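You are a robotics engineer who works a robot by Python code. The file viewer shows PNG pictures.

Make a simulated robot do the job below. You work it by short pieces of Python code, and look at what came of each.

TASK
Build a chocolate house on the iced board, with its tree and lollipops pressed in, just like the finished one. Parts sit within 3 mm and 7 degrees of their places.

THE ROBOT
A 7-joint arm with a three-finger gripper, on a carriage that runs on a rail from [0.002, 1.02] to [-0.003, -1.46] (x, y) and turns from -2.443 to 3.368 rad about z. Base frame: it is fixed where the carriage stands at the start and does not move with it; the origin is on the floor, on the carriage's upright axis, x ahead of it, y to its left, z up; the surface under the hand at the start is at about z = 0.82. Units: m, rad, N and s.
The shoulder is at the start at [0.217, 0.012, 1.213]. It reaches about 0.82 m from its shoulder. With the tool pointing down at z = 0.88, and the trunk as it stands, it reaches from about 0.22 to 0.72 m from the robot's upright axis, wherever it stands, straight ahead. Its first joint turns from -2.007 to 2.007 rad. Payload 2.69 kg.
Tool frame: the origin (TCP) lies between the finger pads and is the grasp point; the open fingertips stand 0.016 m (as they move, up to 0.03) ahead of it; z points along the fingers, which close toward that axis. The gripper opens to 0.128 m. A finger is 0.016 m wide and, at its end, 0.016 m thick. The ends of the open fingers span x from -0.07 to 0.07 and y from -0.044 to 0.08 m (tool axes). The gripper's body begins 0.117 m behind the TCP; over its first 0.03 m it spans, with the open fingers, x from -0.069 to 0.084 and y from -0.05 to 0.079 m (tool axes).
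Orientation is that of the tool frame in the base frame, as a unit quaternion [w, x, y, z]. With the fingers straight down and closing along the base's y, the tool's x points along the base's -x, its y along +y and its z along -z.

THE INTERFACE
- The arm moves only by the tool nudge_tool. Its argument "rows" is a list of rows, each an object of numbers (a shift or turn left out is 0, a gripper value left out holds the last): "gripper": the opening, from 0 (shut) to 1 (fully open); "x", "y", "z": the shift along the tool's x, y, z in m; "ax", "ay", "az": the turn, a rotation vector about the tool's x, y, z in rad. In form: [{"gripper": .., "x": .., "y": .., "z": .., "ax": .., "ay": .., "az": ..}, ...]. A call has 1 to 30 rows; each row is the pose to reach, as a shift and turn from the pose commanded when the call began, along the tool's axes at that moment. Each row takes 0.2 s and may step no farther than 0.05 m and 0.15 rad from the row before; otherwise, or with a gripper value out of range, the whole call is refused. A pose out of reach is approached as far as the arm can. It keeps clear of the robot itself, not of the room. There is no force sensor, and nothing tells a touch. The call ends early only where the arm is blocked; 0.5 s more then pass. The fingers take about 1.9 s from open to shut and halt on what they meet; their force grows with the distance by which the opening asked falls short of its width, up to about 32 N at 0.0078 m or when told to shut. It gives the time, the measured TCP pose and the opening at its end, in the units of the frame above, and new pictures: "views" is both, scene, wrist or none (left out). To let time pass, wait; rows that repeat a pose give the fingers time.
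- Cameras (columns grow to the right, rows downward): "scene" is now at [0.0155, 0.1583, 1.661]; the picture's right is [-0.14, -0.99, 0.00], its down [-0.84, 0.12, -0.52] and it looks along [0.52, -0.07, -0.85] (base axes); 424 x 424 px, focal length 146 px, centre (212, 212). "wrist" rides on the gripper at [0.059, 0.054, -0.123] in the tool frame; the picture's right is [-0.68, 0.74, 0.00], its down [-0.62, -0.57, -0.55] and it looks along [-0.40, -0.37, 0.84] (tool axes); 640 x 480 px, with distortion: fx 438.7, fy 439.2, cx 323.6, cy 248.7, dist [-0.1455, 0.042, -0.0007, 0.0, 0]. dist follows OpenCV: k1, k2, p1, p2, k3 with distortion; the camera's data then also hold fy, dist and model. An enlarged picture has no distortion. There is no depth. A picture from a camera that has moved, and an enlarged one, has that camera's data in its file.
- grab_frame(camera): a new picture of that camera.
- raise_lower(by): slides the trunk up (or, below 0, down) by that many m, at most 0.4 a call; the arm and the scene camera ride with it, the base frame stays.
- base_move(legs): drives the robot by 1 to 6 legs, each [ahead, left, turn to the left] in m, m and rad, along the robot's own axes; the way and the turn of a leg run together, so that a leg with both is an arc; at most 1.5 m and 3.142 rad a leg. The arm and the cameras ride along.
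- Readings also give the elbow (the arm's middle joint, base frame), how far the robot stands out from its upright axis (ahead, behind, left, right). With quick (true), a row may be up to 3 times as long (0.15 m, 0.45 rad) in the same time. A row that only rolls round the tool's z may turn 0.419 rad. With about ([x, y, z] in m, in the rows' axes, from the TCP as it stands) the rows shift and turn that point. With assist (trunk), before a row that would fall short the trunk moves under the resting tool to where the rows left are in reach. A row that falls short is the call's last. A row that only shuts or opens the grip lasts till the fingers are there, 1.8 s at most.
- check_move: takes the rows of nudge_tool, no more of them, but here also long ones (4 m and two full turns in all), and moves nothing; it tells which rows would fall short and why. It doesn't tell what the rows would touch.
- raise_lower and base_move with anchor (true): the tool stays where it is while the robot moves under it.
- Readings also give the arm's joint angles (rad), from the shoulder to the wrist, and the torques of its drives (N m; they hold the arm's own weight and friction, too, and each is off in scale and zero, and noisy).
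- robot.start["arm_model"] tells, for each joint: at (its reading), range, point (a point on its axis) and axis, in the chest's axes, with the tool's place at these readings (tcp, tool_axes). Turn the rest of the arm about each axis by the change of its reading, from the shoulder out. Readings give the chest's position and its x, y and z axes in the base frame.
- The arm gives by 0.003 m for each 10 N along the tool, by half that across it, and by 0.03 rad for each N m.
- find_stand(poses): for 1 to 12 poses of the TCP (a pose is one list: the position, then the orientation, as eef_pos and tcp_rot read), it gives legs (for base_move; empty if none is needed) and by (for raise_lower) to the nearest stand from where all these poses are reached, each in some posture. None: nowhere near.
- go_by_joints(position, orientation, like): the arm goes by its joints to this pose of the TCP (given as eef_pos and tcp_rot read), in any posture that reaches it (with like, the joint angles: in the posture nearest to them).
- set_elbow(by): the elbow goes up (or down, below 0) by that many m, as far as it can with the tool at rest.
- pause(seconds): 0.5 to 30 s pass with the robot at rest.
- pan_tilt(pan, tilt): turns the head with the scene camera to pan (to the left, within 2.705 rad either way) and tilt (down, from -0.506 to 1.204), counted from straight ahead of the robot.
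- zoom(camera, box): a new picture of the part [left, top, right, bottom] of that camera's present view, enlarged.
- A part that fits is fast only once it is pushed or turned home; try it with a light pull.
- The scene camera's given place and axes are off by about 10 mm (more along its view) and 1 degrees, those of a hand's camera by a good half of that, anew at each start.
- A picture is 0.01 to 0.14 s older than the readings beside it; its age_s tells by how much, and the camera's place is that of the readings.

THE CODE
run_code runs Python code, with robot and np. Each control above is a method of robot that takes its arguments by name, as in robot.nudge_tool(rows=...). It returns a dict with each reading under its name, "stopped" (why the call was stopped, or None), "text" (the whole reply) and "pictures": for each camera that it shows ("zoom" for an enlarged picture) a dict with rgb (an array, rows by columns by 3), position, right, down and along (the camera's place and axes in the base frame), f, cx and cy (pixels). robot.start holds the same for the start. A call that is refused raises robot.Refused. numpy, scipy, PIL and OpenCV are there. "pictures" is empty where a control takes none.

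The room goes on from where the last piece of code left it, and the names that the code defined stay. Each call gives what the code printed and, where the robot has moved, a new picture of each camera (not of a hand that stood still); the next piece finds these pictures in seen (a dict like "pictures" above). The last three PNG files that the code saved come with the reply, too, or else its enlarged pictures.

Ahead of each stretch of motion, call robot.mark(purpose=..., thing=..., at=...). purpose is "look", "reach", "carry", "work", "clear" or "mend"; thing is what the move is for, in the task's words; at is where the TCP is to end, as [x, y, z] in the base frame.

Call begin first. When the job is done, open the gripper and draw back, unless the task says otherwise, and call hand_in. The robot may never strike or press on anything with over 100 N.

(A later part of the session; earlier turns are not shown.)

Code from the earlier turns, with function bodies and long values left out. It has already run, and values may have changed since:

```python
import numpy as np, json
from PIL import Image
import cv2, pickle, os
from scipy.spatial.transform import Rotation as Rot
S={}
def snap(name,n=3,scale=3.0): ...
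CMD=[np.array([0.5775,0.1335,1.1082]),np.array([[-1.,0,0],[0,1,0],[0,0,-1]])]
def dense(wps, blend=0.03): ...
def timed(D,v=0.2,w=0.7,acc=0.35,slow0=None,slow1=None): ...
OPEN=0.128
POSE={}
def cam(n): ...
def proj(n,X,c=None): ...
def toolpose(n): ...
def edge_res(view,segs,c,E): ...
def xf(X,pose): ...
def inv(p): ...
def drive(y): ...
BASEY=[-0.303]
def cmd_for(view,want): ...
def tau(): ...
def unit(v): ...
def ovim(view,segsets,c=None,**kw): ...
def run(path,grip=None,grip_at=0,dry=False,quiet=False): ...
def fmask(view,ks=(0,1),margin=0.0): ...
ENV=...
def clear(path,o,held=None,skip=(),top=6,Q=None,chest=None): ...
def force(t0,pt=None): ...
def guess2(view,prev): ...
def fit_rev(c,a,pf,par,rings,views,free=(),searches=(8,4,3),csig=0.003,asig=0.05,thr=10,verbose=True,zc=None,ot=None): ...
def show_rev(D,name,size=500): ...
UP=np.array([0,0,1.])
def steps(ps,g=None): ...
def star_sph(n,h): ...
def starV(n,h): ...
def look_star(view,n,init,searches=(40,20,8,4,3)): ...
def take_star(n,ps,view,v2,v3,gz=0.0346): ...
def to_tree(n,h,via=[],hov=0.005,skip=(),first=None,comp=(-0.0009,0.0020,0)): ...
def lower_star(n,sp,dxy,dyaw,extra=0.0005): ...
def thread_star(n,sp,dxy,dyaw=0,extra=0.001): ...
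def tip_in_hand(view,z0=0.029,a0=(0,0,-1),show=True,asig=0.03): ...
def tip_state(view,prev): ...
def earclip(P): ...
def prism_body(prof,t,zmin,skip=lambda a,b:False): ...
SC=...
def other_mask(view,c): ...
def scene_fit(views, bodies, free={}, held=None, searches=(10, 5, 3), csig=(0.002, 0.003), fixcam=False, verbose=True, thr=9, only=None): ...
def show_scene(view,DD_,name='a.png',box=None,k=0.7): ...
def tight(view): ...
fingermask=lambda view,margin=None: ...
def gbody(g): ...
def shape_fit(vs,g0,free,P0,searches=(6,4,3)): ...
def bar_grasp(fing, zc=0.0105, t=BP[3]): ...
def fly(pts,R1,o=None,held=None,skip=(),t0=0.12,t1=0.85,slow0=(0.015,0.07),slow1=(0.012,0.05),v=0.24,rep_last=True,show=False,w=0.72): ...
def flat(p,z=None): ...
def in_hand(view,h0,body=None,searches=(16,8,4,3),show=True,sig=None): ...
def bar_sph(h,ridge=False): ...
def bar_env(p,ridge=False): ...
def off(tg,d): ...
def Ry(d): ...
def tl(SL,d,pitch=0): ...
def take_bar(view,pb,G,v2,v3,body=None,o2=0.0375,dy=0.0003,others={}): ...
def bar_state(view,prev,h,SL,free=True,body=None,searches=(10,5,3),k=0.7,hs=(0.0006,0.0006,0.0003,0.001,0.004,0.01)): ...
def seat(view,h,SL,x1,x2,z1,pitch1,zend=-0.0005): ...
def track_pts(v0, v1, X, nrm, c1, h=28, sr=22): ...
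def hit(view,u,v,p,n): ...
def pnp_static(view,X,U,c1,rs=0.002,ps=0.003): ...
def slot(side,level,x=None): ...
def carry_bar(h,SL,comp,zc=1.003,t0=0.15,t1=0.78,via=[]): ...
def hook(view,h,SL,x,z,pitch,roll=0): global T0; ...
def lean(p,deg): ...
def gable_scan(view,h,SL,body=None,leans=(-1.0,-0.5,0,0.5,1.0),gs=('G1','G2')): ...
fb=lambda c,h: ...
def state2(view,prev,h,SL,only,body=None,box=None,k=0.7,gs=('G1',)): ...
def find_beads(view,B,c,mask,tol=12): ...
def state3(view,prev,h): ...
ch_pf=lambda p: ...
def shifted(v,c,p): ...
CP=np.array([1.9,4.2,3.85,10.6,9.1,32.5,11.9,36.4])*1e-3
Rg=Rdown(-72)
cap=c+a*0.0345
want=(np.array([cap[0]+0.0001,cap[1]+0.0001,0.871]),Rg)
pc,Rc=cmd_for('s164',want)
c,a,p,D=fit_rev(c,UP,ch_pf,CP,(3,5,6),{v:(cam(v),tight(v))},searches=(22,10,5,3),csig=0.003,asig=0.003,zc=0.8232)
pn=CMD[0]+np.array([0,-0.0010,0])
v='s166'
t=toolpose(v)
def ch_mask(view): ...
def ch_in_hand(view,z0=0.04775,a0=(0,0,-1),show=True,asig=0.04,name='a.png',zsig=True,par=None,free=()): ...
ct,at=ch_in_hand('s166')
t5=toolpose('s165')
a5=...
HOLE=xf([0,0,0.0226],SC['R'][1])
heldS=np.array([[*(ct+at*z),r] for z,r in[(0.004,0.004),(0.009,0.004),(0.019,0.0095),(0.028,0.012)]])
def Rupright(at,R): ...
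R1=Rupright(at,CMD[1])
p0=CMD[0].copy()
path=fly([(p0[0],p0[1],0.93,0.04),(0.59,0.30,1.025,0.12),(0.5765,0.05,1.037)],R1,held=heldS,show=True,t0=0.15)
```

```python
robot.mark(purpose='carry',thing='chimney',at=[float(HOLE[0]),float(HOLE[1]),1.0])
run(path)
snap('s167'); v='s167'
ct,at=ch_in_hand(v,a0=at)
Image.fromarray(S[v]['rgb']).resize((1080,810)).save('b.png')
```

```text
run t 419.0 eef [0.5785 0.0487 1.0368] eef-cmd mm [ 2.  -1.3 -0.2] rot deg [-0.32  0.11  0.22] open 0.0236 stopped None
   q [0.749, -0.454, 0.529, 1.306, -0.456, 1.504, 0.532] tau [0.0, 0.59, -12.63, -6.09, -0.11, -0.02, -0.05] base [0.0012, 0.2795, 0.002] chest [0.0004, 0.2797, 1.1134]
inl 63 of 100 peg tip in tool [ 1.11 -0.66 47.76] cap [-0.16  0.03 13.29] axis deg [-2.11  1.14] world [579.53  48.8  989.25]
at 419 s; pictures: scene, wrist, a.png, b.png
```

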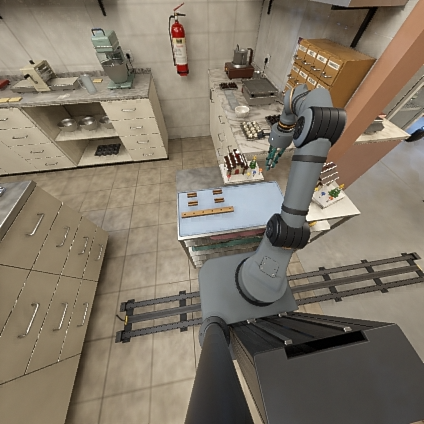

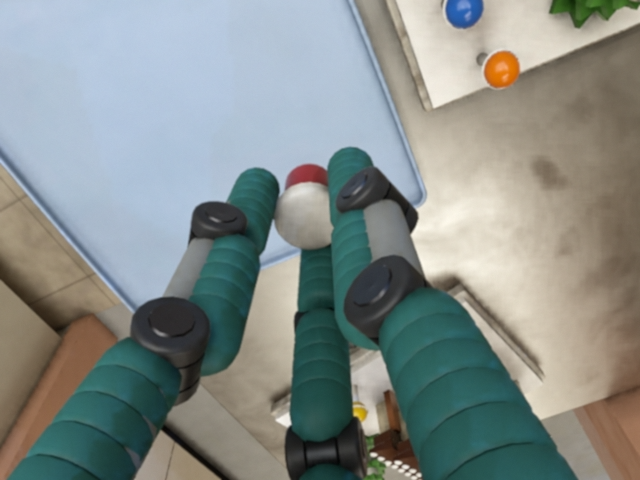

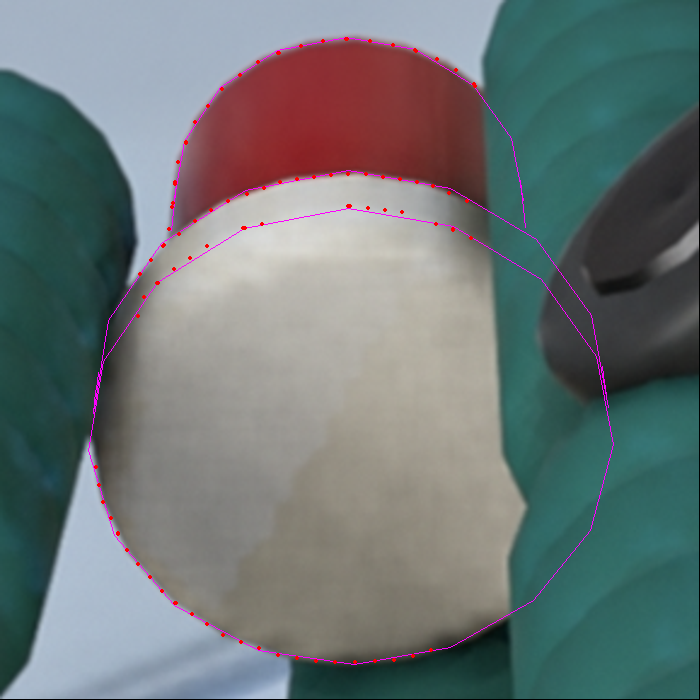

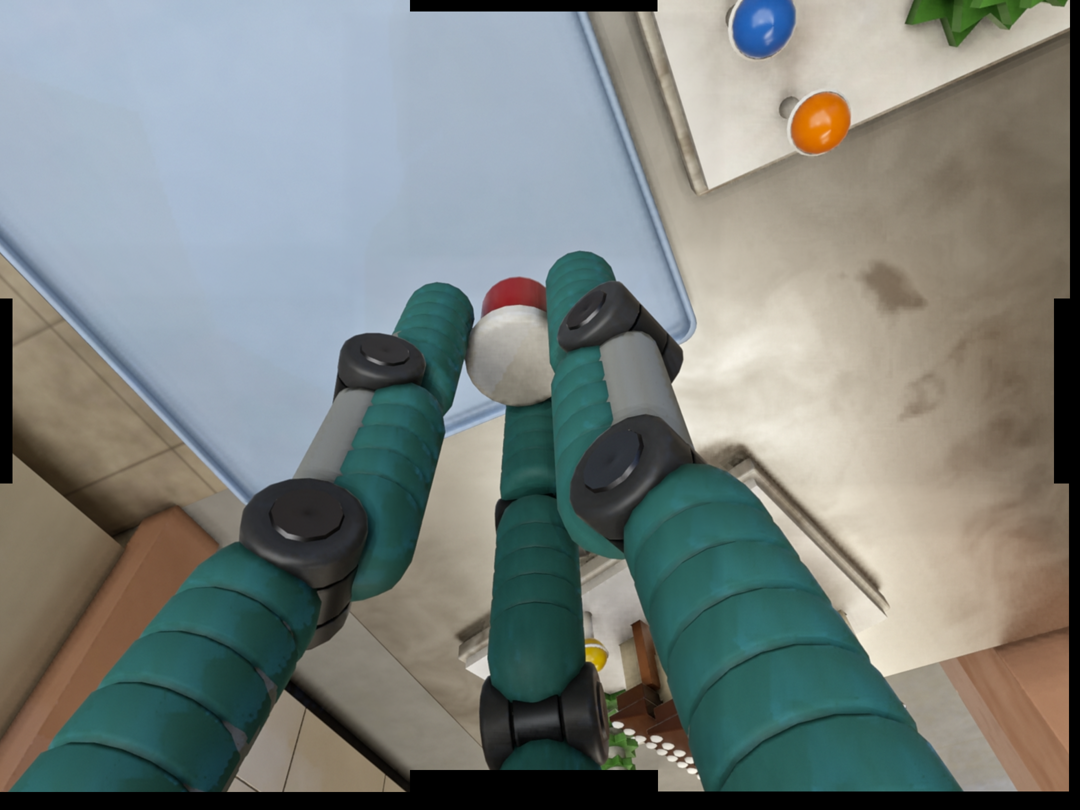

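```python
r=drive(BASEY[0]-0.3697)
snap('s168'); v='s168'
P,Hh,DD_=scene_fit({v:guess2(v,'s163')},SC,searches=(22,12,6,3),csig=(0.002,0.0008),only=('outline','L1','L2','U1','U2','R'))
show_scene(v,DD_,k=0.6)
Image.fromarray(S[v]['rgb']).resize((1440,1080)).save('b.png')
```

```text
drive t 421.7 eef [ 0.5771 -0.324   1.0373] eef-cmd mm [ 2.  -1.3  0.3] rot deg [-0.06  0.07 -0.18] open 0.0236 stopped None
   q [0.749, -0.452, 0.532, 1.302, -0.45, 1.508, 0.525] tau [0.75, 0.42, -12.41, -6.2, 0.08, 0.03, -0.1] base [-0.0007, -0.0881, 0.004] chest [0.0001, -0.0917, 1.1133]
fit n 304 med 0.22 inl 0.88 {'outline': 139, 'L1': 17, 'L2': 17, 'U1': 11, 'U2': 31, 'R': 41} beads 24
  s168 -cmd [ 1.81 -2.4   0.1 ] -readings [ 0.02 -1.    0.41] deg [ 0.06  0.08 -0.07] sd [0.05 0.04 0.07]
at 422 s; pictures: scene, wrist, a.png, b.png
```

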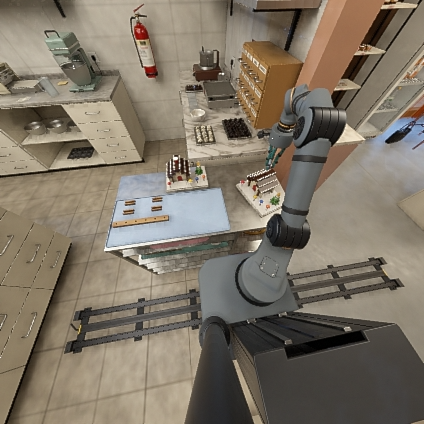

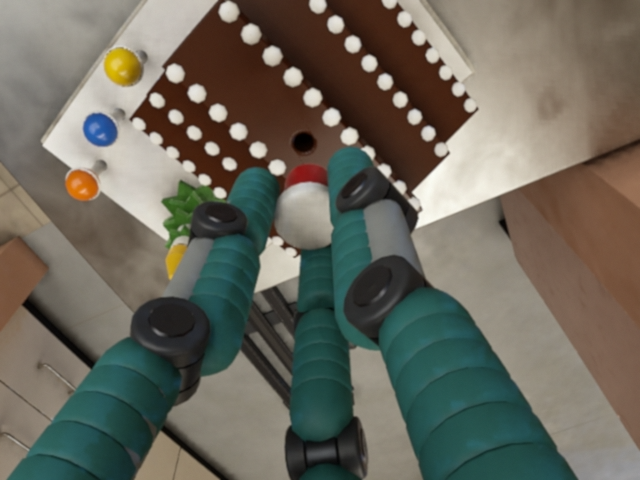

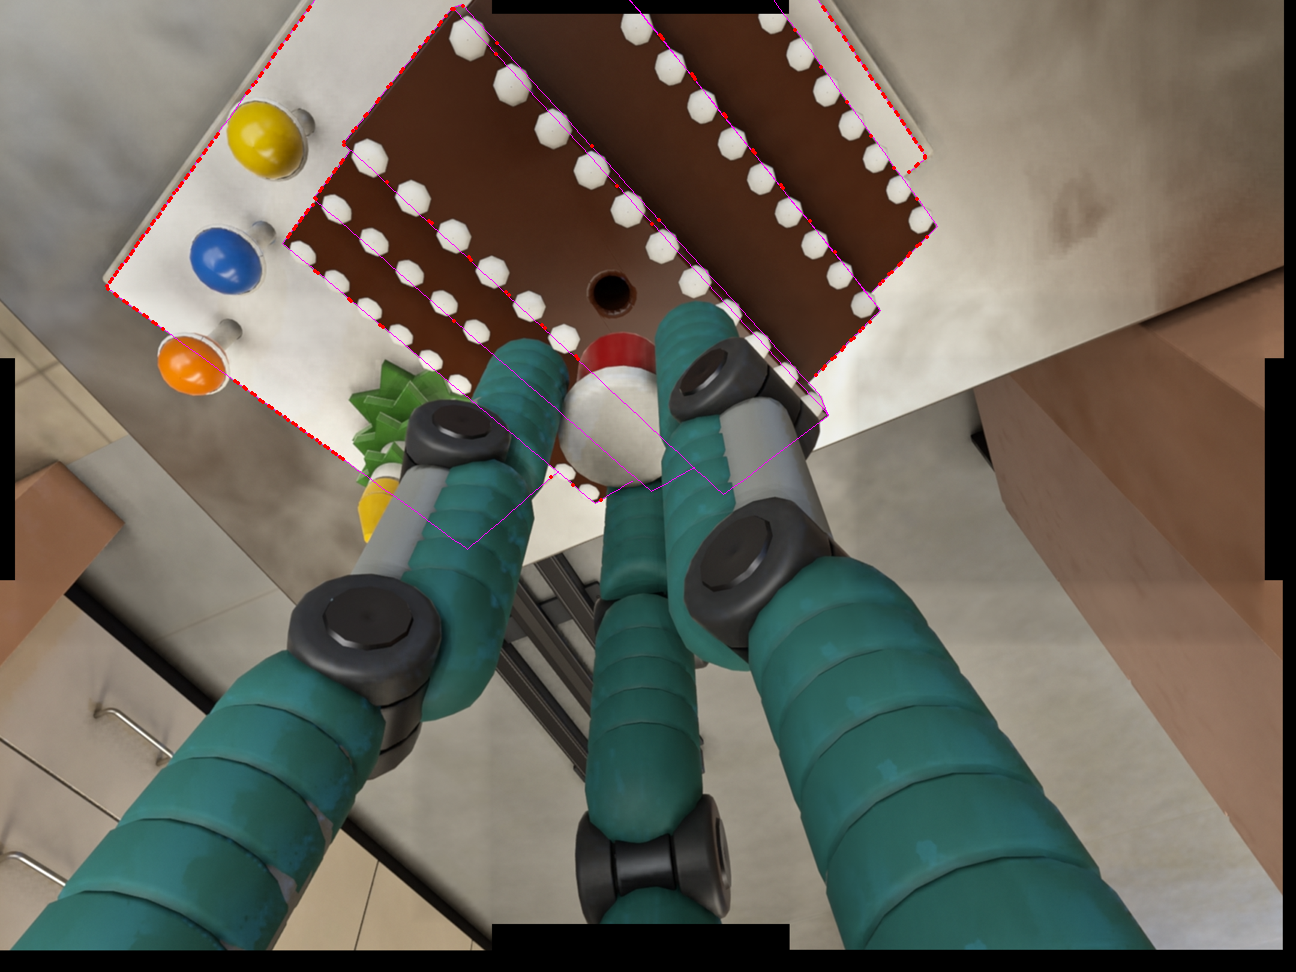

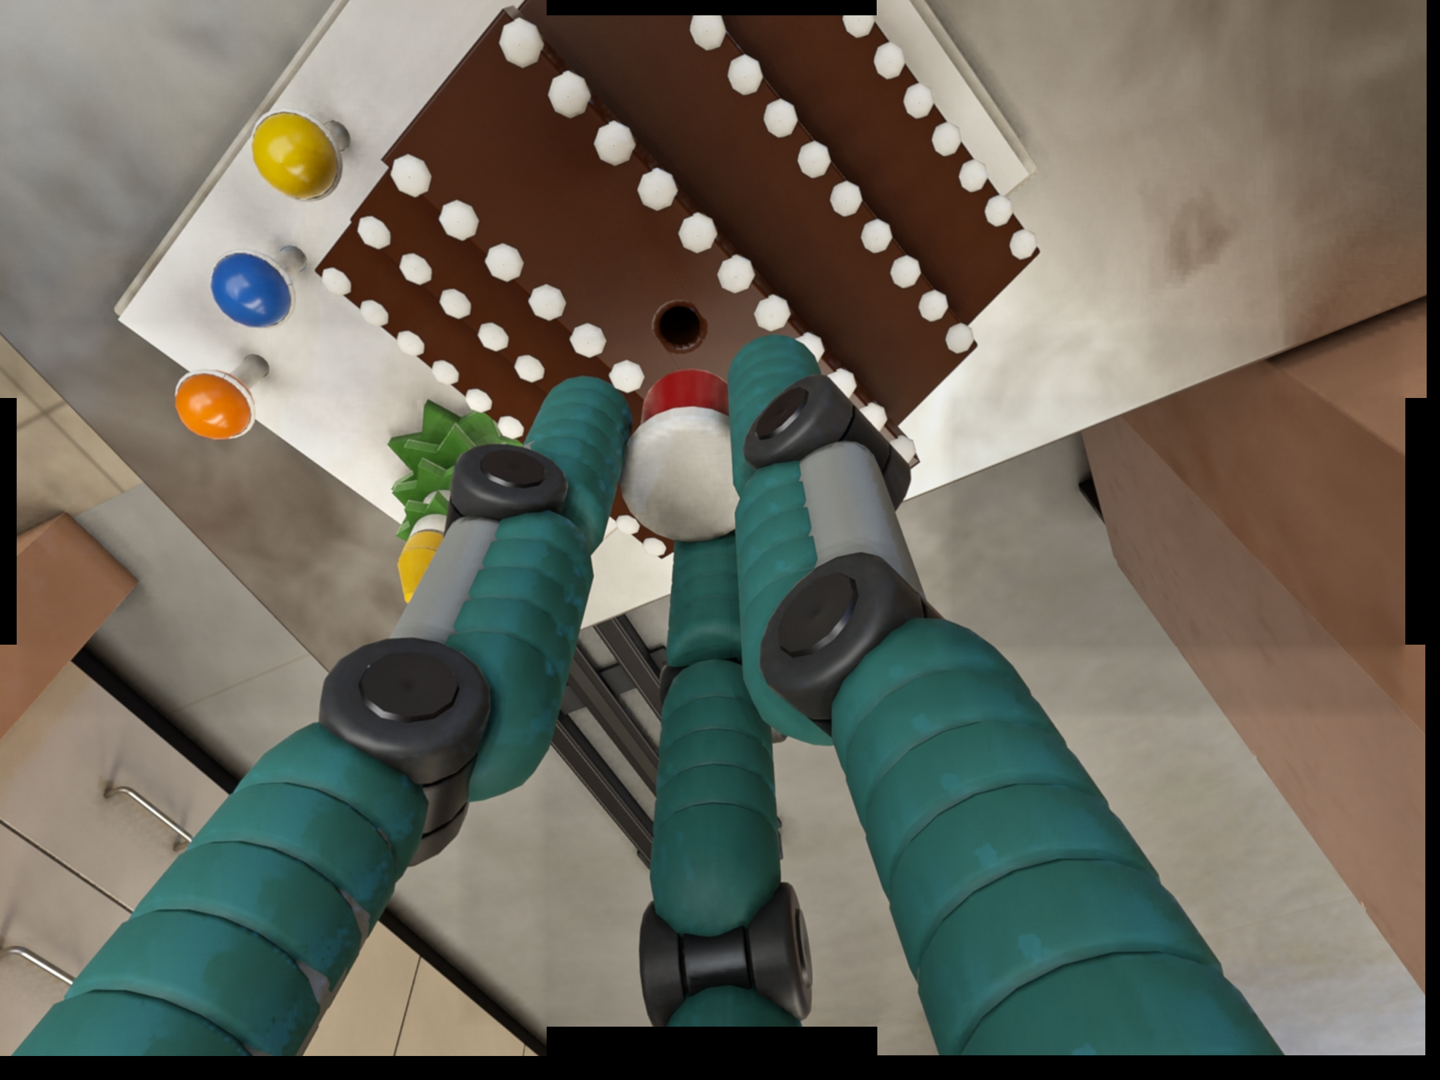

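```python
v='s168'
P,Hh,DD_=scene_fit({v:POSE[v]},SC,free={'R':(0.001,0.001,0.0005,0.01,0.01,0.01)},searches=(6,3),csig=(0.002,0.0008),only=('outline','L1','L2','U1','U2','R'))
HOLE=xf([0,0,0.0226],P['R']); print(HOLE)
A=np.linspace(0,2*np.pi,37)
def ring(c,r): Pp=c+np.stack([np.cos(A)*r,np.sin(A)*r,0*A],1); return np.stack([Pp[:-1],Pp[1:]],1)
u=proj(v,HOLE[None],cam(v))[0]
im=ovim(v,[ring(HOLE,0.0056),ring(HOLE-[0,0,0.0016],0.004)],cam(v),box=(int(u[0]-70),int(u[1]-70),int(u[0]+70),int(u[1]+70)),k=5)
im.save('b.png')
ct,at=ch_in_hand(v,a0=at)
t=toolpose(v); print('axis world',t[1]@at,'tip-hole',np.round((xf(ct,t)-HOLE)*1e3,2))
```

```text
fit n 303 med 0.21 inl 0.91 {'outline': 139, 'L1': 18, 'L2': 16, 'U1': 11, 'U2': 31, 'R': 40} beads 24
  s168 -cmd [ 1.49 -2.43  0.18] -readings [-0.3  -1.03  0.48] deg [ 0.08  0.01 -0.06] sd [0.09 0.08 0.08]
  R board [-0.88  0.07 93.06] [-90.     0.05   0.42] moved [-0.1  -0.19 -0.14] [ 0.36  0.08 -0.04] sd [0.12 0.14 0.23]
[ 0.577  -0.321   0.9624]
inl 62 of 97 peg tip in tool [ 1.13 -1.01 47.81] cap [-0.15 -0.04 13.35] axis deg [-2.12  1.62] world [ 576.95 -325.44  989.34]
axis world [ 0.0033 -0.0042  1.    ] tip-hole [-0.   -4.46 26.91]
at 422 s; pictures: b.png, a.png
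```

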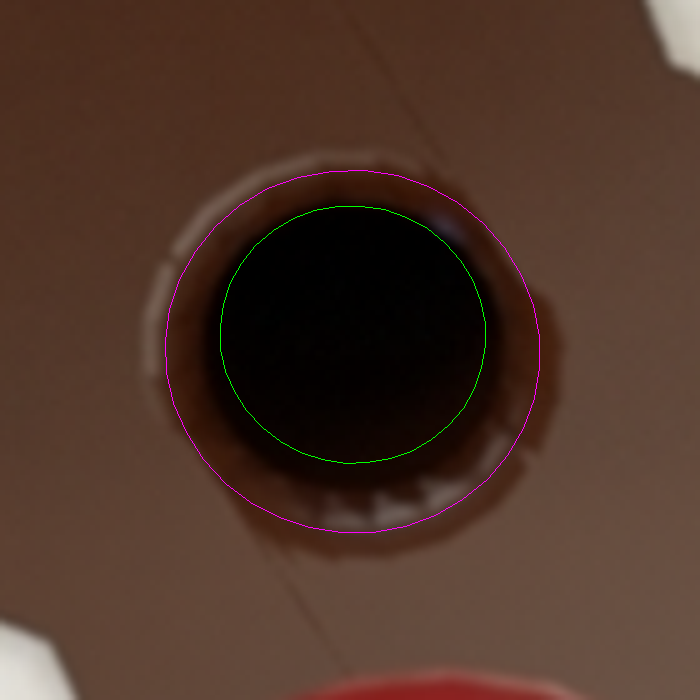

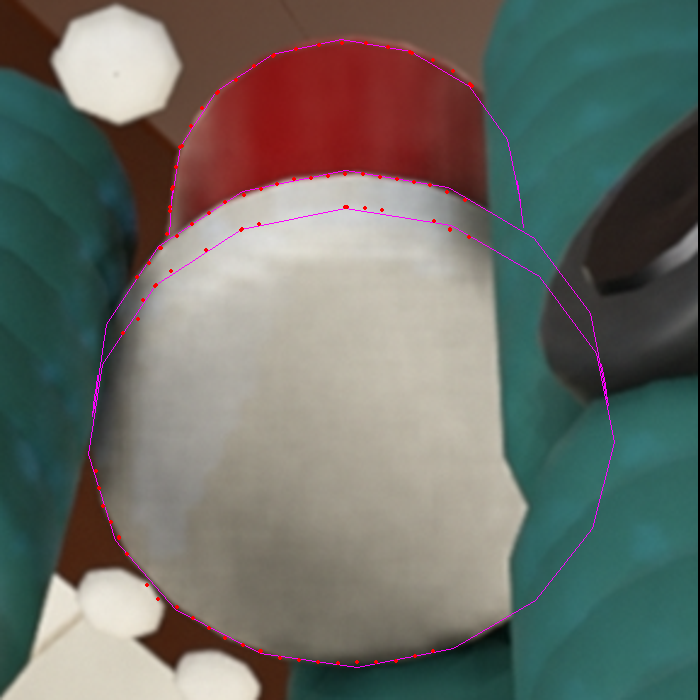

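```python
CT=np.array([0.00095,-0.0010,0.0478]); HOLE=np.array([0.5771,-0.32095,0.9625])
t=toolpose('s168'); d=HOLE+[0,0,0.0]-xf(CT,t); print(d)
p0=CMD[0].copy(); pc=p0+d
path=timed(dense([(p0,CMD[1]),(np.array([pc[0],pc[1],p0[2]-0.014]),CMD[1]),(pc,CMD[1])],0.006),v=0.06,slow1=(0.008,0.03)); path+=[path[-1]]
print(len(path))
run(path)
snap('s169'); v='s169'
P,Hh,DD_=scene_fit({v:guess2(v,'s168')},SC,searches=(12,6,3),csig=(0.002,0.0008),only=('outline','L1','L2','U1','U2','R'))
t=toolpose(v); print('tip-hole',np.round((xf(CT,t)-HOLE)*1e3,2),'axis',t[1]@at)
ct,at=ch_in_hand(v,a0=at,name='b.png')
show_scene(v,DD_,k=0.5)
T0=tau(); print(T0)
```

```text
[ 0.0001  0.0047 -0.0269]
5
run t 422.9 eef [ 0.5771 -0.3186  1.011 ] eef-cmd mm [ 1.9 -0.6  0.9] rot deg [-0.06  0.07 -0.18] open 0.0236 stopped None
   q [0.763, -0.48, 0.546, 1.391, -0.403, 1.377, 0.592] tau [1.02, -0.05, -12.97, -5.33, 0.08, -0.19, 0.01] base [-0.0007, -0.0885, 0.004] chest [0.0, -0.0919, 1.1134]
fit n 319 med 0.23 inl 0.89 {'outline': 148, 'L1': 18, 'L2': 17, 'U1': 14, 'U2': 38, 'R': 44} beads 20
  s169 -cmd [ 1.58 -2.35  0.11] -readings [ 0.51 -1.61 -0.24] deg [ 0.06  0.07 -0.08] sd [0.04 0.03 0.06]
tip-hole [ 0.04  0.07 -0.06] axis [ 0.0045 -0.004   1.    ]
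inl 48 of 95 peg tip in tool [ 1.26 -0.43 47.75] cap [-0.09  0.01 13.28] axis deg [-2.24  0.73] world [ 577.59 -320.4   962.49]
[  1.02  -0.05 -12.97  -5.33   0.08  -0.19   0.01]
at 423 s; pictures: scene, wrist, b.png, a.png
```

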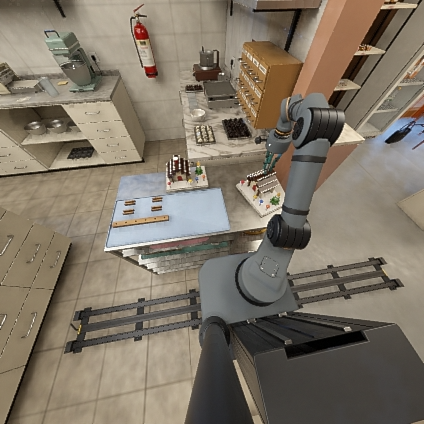

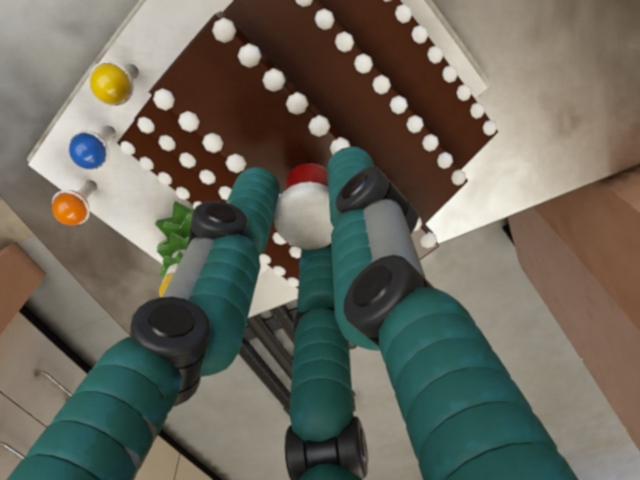

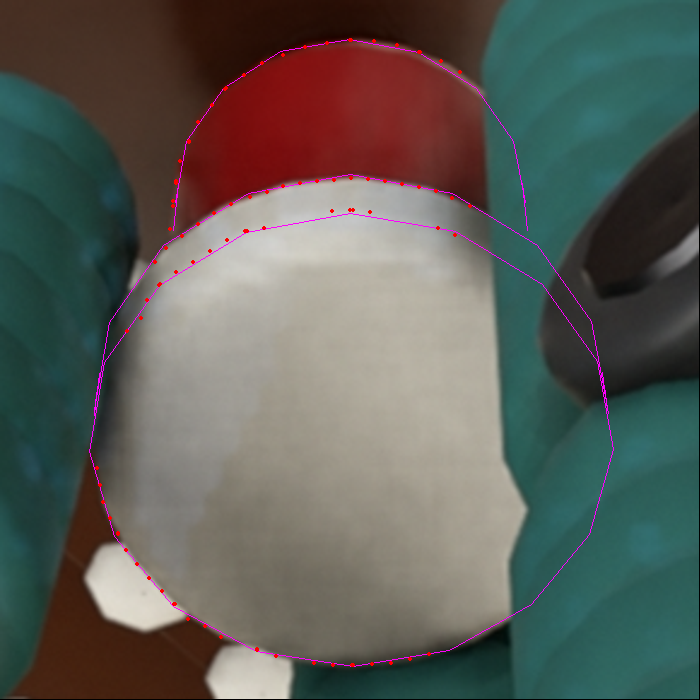

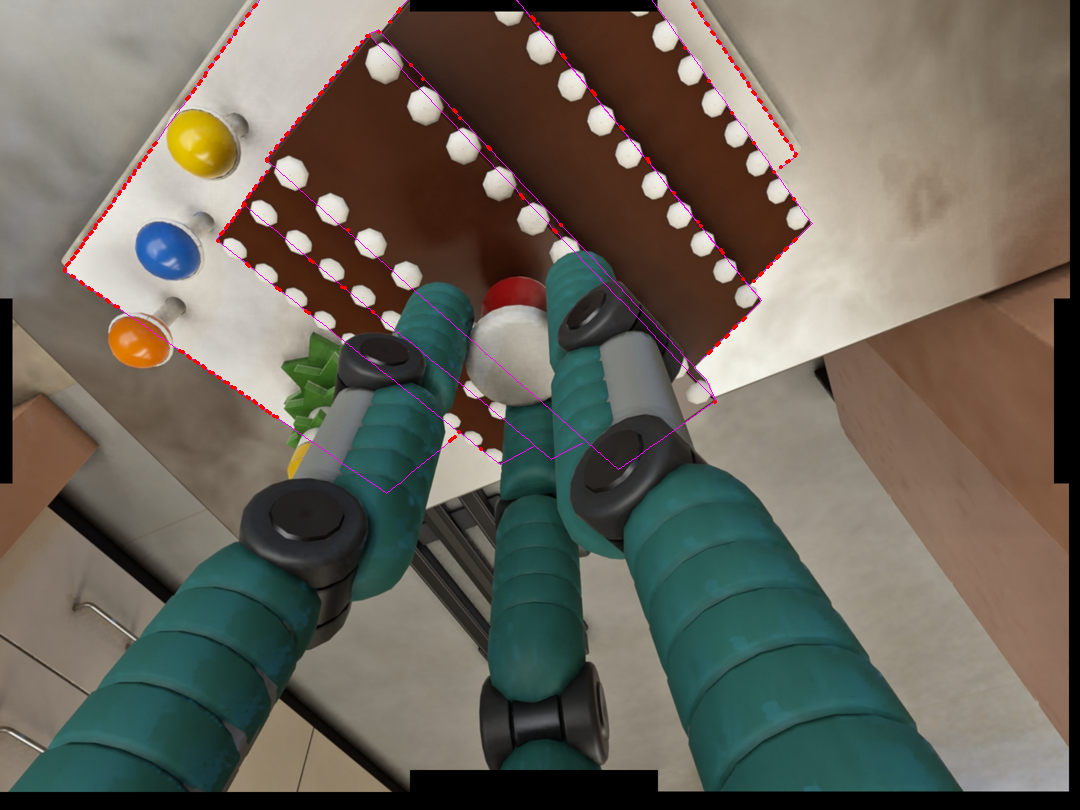

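```python
robot.mark(purpose='work',thing='chimney',at=[0.5768,-0.3203,0.9995])
p0=CMD[0].copy(); PN=p0-[0,0,0.0106]
steps([p0-[0,0,dz] for dz in (0.003,0.006,0.009,0.0115,0.013,0.013)])
print('force',force(T0))
snap('s170'); v='s170'
P,Hh,DD_=scene_fit({v:guess2(v,'s169')},SC,free={'R':(0.001,0.001,0.0005,0.01,0.01,0.01)},searches=(12,6,3),csig=(0.002,0.0008),only=('outline','L1','L2','U1','U2','R'))
t=toolpose(v); print('tip-hole',np.round((xf(CT,t)-HOLE)*1e3,2))
ct,at=ch_in_hand(v,a0=at,name='b.png')
show_scene(v,DD_,k=0.5)
def scene_zoom(pt,half,name,size=700):
    s=robot.grab_frame(camera='scene')['pictures']['scene']; d=np.array(pt)-np.array(s['position']); zc=d@np.array(s['along'])
    u=s['cx']+s['f']*(d@np.array(s['right']))/zc; w=s['cy']+s['f']*(d@np.array(s['down']))/zc
    z=robot.zoom(camera='scene',box=[int(u-half),int(w-half),int(u+half),int(w+half)])['pictures']['zoom']
    Image.fromarray(z['rgb']).resize((size,size),Image.BICUBIC).save(name); return z
z=scene_zoom(HOLE,18,'c.png')
```

```text
steps t 424.2 eef [ 0.5758 -0.3189  0.9994] eef-cmd mm [ 0.6 -0.9  2.3] rot deg [-0.06  0.07 -0.18] open 0.0236 stopped None
   q [0.768, -0.489, 0.559, 1.419, -0.384, 1.328, 0.611] tau [0.65, -0.18, -11.0, -4.13, 0.07, -0.05, 0.02] base [-0.0007, -0.0885, 0.004] chest [-0.0017, -0.0917, 1.1138]
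force [ 0.2 -0.3  4.6]
fit n 331 med 0.28 inl 0.91 {'outline': 149, 'L1': 15, 'L2': 17, 'U1': 14, 'U2': 44, 'R': 52} beads 20
  s170 -cmd [ 0.94 -1.96  2.58] -readings [ 0.42 -1.3   0.52] deg [ 0.16 -0.02 -0.09] sd [0.05 0.06 0.06]
  R board [-0.86  0.66 93.01] [-89.94  -0.02  -0.07] moved [-0.7  -0.18 -0.19] [-0.12  0.    0.02] sd [0.12 0.12 0.28]
tip-hole [ -0.52   0.54 -10.59]
inl 58 of 98 peg tip in tool [ 1.23 -0.67 47.73] cap [-0.15  0.01 13.26] axis deg [-2.29  1.14] world [ 576.8  -320.04  951.98]
at 424 s; pictures: scene, wrist, b.png, a.png, c.png
```

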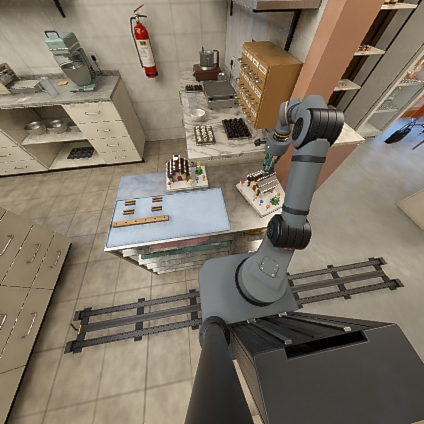

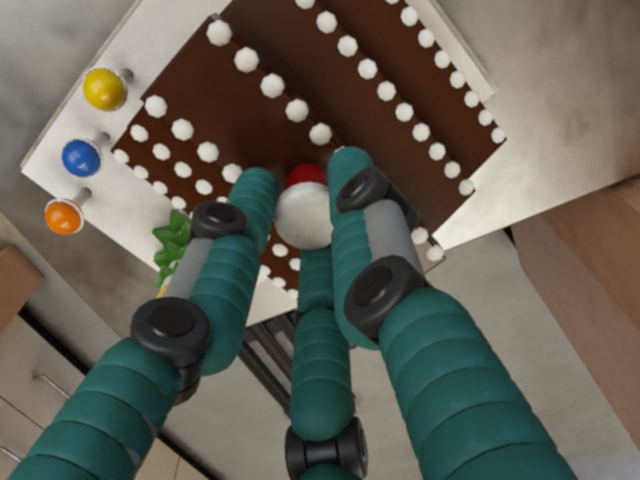

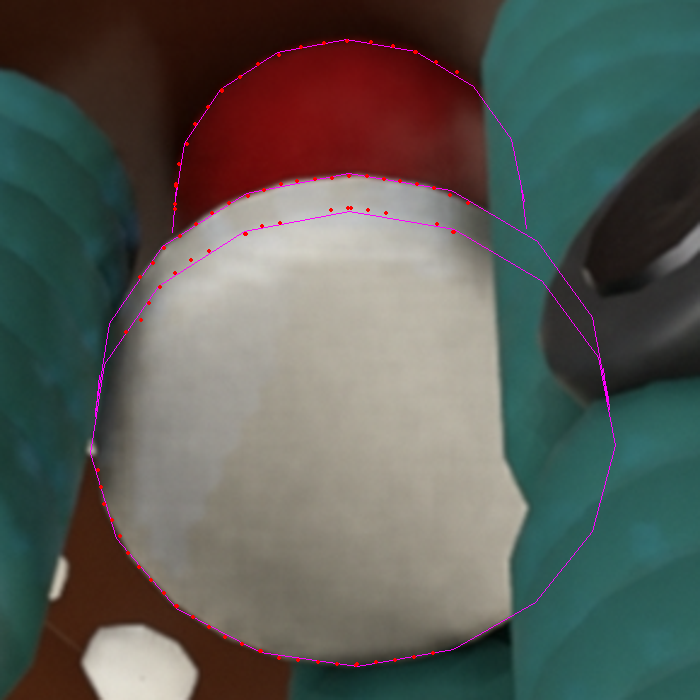

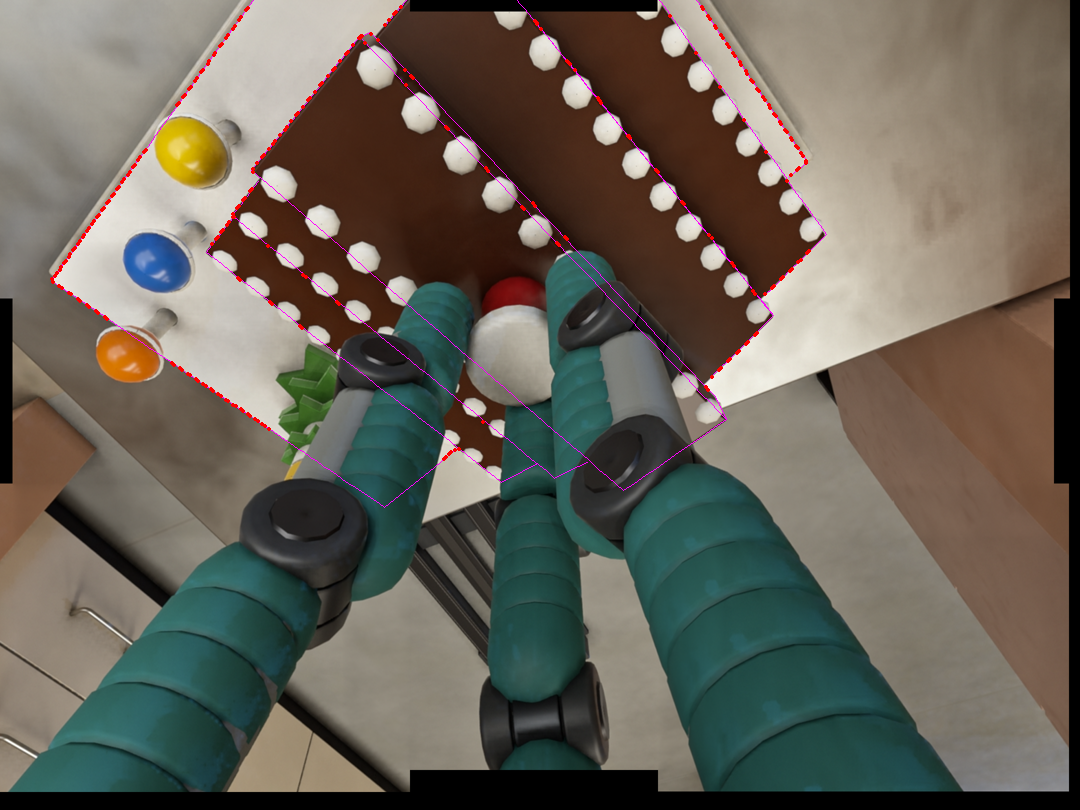

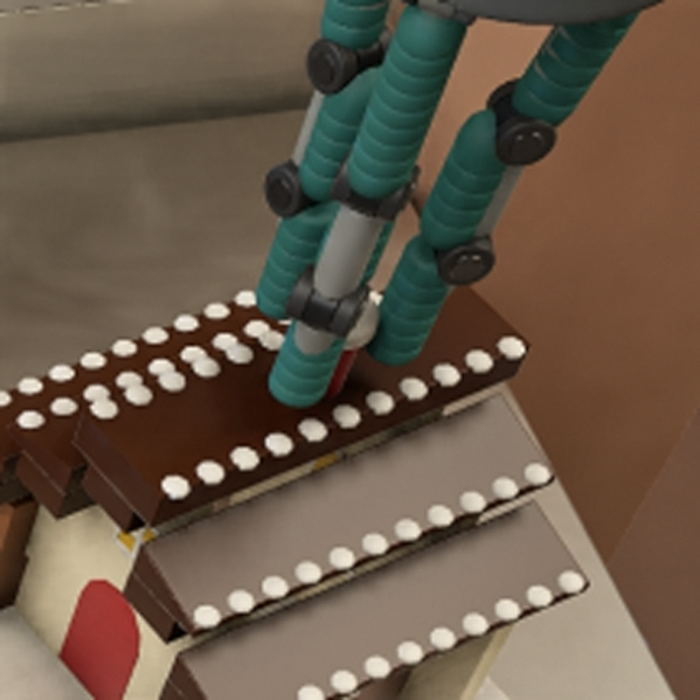

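```python
p1=CMD[0].copy()
steps([p1-[0,0,dz] for dz in (0.0015,0.003,0.003)])
print('force',force(T0))
snap('s171'); v='s171'
P,Hh,DD_=scene_fit({v:guess2(v,'s170')},SC,free={'R':(0.001,0.001,0.0005,0.01,0.01,0.01)},searches=(12,6,3),csig=(0.002,0.0008),only=('outline','L1','L2','U1','U2','R'))
t=toolpose(v); print('tip-hole',np.round((xf(CT,t)-HOLE)*1e3,2))
ct,at=ch_in_hand(v,a0=at,name='b.png')
show_scene(v,DD_,k=0.5)
```

```text
steps t 424.9 eef [ 0.576  -0.3193  0.9993] eef-cmd mm [ 0.8 -1.3  5.2] rot deg [ 0.05 -0.16  0.07] open 0.0236 stopped None
   q [0.766, -0.487, 0.562, 1.415, -0.386, 1.326, 0.611] tau [0.12, -0.13, -8.76, -3.18, 0.23, -0.3, 0.01] base [-0.0007, -0.0885, 0.004] chest [-0.0012, -0.0907, 1.1125]
force [-1.2 -0.2 10.3]
fit n 327 med 0.23 inl 0.93 {'outline': 147, 'L1': 15, 'L2': 17, 'U1': 13, 'U2': 42, 'R': 53} beads 20
  s171 -cmd [ 1.03 -2.05  5.42] -readings [ 0.3  -0.94  0.48] deg [ 0.01 -0.1  -0.05] sd [0.05 0.06 0.07]
  R board [-0.8   0.46 92.95] [-89.89  -0.11  -0.02] moved [-0.5  -0.11 -0.25] [-0.08 -0.08  0.07] sd [0.12 0.12 0.28]
tip-hole [ -0.36   0.33 -10.75]
inl 62 of 99 peg tip in tool [ 1.32 -0.71 47.69] cap [-0.13  0.01 13.22] axis deg [-2.41  1.21] world [ 576.89 -320.18  951.86]
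at 425 s; pictures: scene, wrist, b.png, a.png
```

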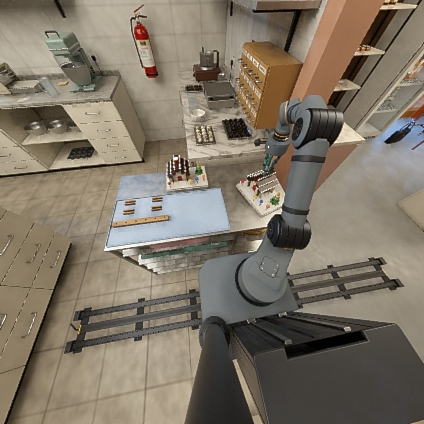

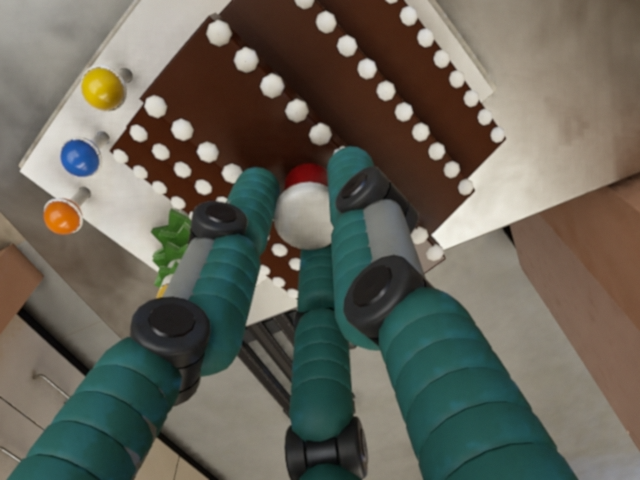

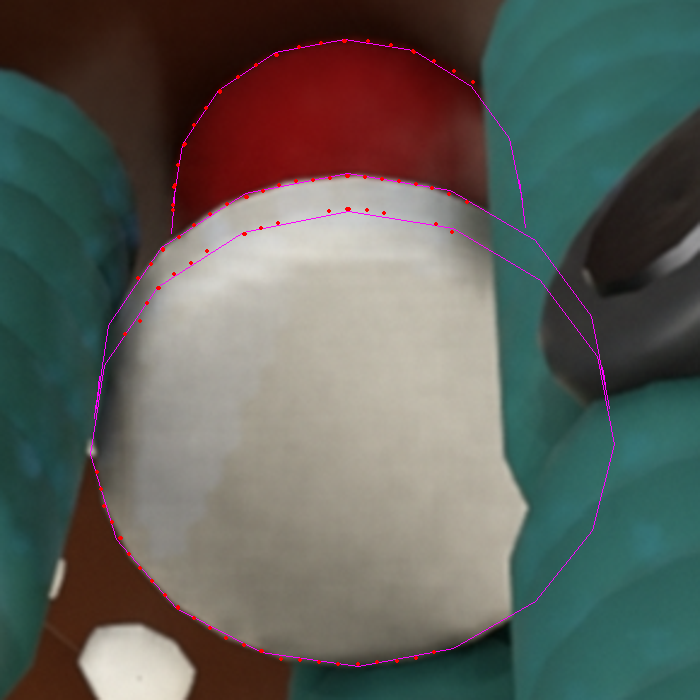

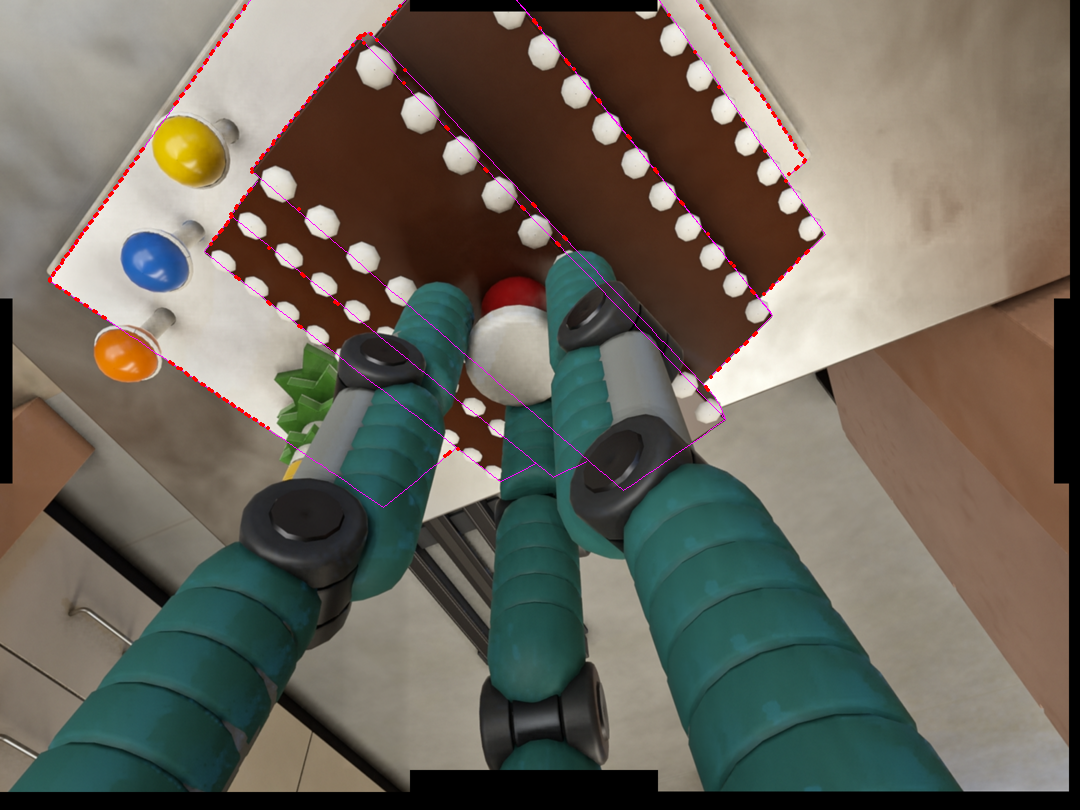

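```python
p2=CMD[0].copy()
steps([p2+[0,0,dz] for dz in (0.003,0.0055,0.0065,0.0065)])
print('force',force(T0))
snap('s172'); v='s172'
P,Hh,DD_=scene_fit({v:guess2(v,'s171')},SC,free={'R':(0.001,0.001,0.001,0.01,0.01,0.01)},searches=(12,6,3),csig=(0.002,0.0008),only=('outline','L1','L2','U1','U2','R'))
t=toolpose(v); print('tip-hole',np.round((xf(CT,t)-HOLE)*1e3,2))
ct,at=ch_in_hand(v,a0=at,name='b.png')
show_scene(v,DD_,k=0.5)
a_=S['s171']['rgb'].astype(int); b_=S['s172']['rgb'].astype(int)
Image.fromarray(np.clip(128+(b_-a_),0,255).astype(np.uint8)).crop((200,0,1700,1100)).resize((1125,825)).save('c.png')
```

```text
steps t 425.8 eef [ 0.5761 -0.3184  1.0003] eef-cmd mm [ 0.9 -0.4 -0.3] rot deg [ 0.1   0.09 -0.09] open 0.0236 stopped None
   q [0.764, -0.485, 0.557, 1.417, -0.387, 1.333, 0.609] tau [1.04, -0.12, -13.15, -5.75, 0.05, -0.18, 0.0] base [-0.0007, -0.0885, 0.004] chest [0.0006, -0.0897, 1.1134]
force [-0.4  0.  -0.6]
fit n 337 med 0.22 inl 0.91 {'outline': 148, 'L1': 14, 'L2': 18, 'U1': 13, 'U2': 45, 'R': 59} beads 20
  s172 -cmd [ 1.48 -2.05 -0.52] -readings [ 0.24 -2.16 -0.12] deg [ 0.07  0.02 -0.06] sd [0.05 0.07 0.07]
  R board [-0.33  0.39 93.16] [-89.98  -0.15   0.34] moved [-0.42  0.36 -0.03] [ 0.28 -0.13 -0.01] sd [0.14 0.11 0.4 ]
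tip-hole [ -0.01   0.38 -10.2 ]
inl 65 of 100 peg tip in tool [ 1.33 -0.73 47.71] cap [-0.14 -0.   13.25] axis deg [-2.44  1.21] world [ 577.23 -320.12  952.38]
at 426 s; pictures: scene, wrist, b.png, a.png, c.png
```

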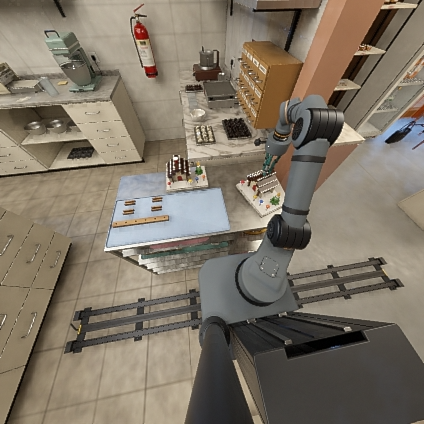

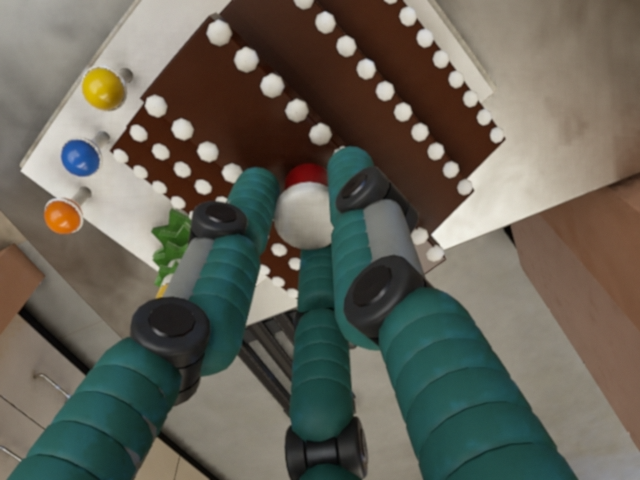

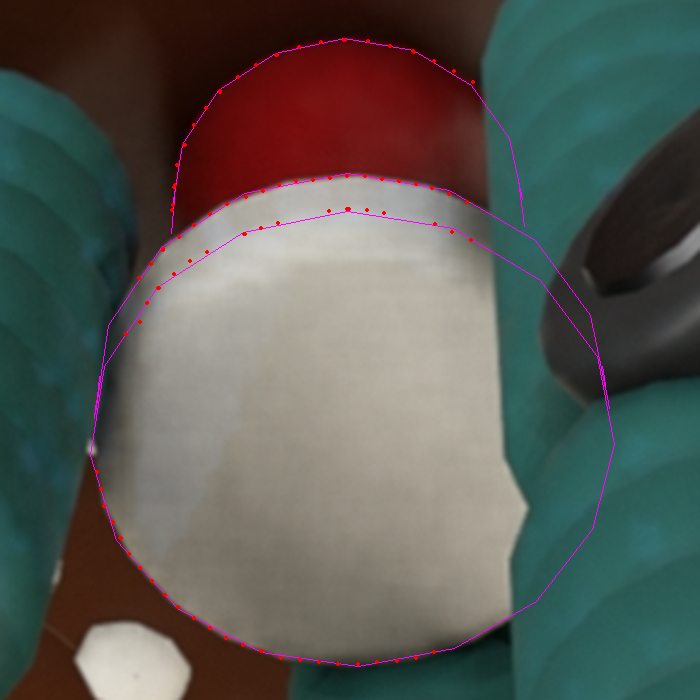

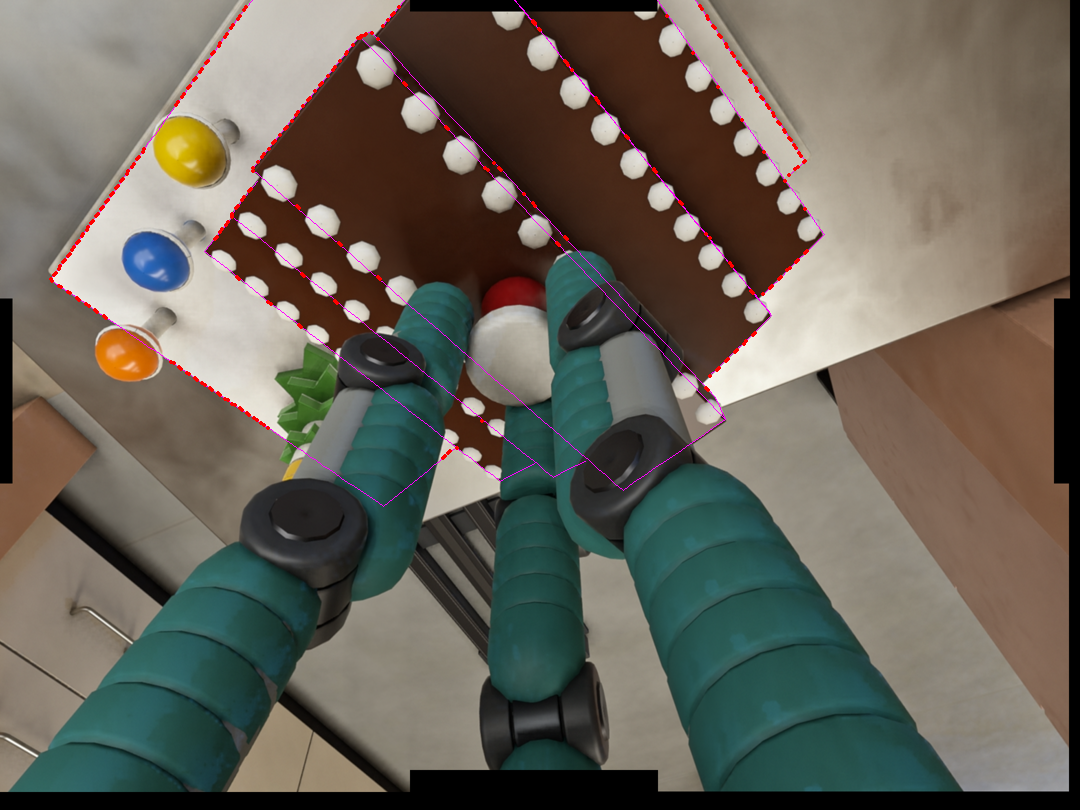

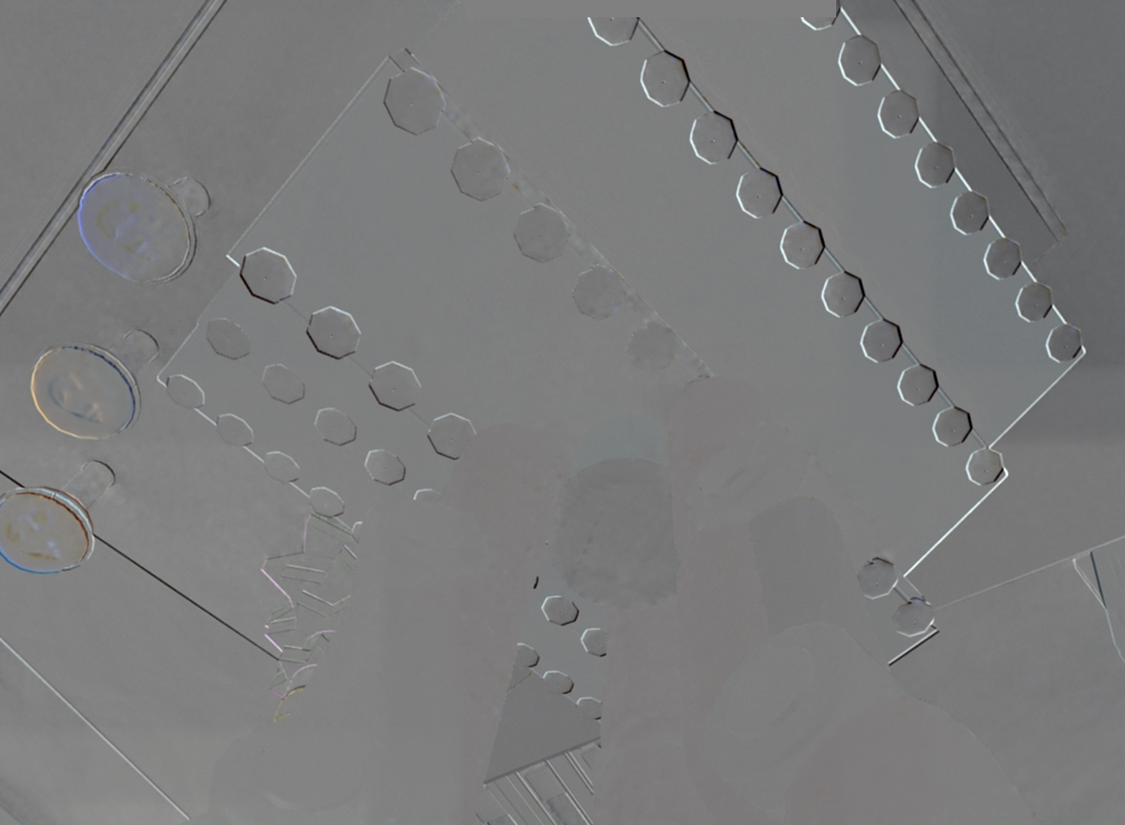

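```python
p3=CMD[0].copy()
steps([p3+[0,0,dz] for dz in (0.0015,0.0015)])
print('force',force(T0))
snap('s173'); v='s173'
P,Hh,DD_=scene_fit({v:guess2(v,'s172')},SC,free={'R':(0.001,0.001,0.002,0.02,0.02,0.02)},searches=(16,8,3),csig=(0.002,0.0008),only=('outline','L1','L2','U1','U2','R'))
t=toolpose(v); print('tip-hole',np.round((xf(CT,t)-HOLE)*1e3,2))
show_scene(v,DD_,k=0.5)
a_=S['s171']['rgb'].astype(int); b_=S['s173']['rgb'].astype(int)
Image.fromarray(np.clip(128+(b_-a_),0,255).astype(np.uint8)).crop((200,0,1700,1100)).resize((1125,825)).save('c.png')
```

```text
steps t 426.3 eef [ 0.577  -0.3187  1.0014] eef-cmd mm [ 1.8 -0.7 -0.7] rot deg [ 0.1   0.09 -0.09] open 0.0236 stopped None
   q [0.764, -0.483, 0.555, 1.414, -0.389, 1.339, 0.606] tau [0.02, 0.55, -12.93, -6.24, -0.06, -0.05, -0.06] base [-0.0007, -0.0885, 0.004] chest [0.0006, -0.0897, 1.1135]
force [-0.6  0.5 -0.4]
fit n 339 med 0.26 inl 0.91 {'outline': 148, 'L1': 15, 'L2': 18, 'U1': 15, 'U2': 41, 'R': 62} beads 20
  s173 -cmd [ 1.58 -2.14 -0.32] -readings [-0.1  -1.77  0.23] deg [ 0.07 -0.   -0.06] sd [0.06 0.07 0.07]
  R board [-0.24  0.3  94.7 ] [-90.    -0.08   0.48] moved [-0.34  0.45  1.51] [ 0.43 -0.05 -0.04] sd [0.17 0.12 0.5 ]
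tip-hole [ 0.1   0.29 -8.49]
at 426 s; pictures: scene, wrist, a.png, c.png
```

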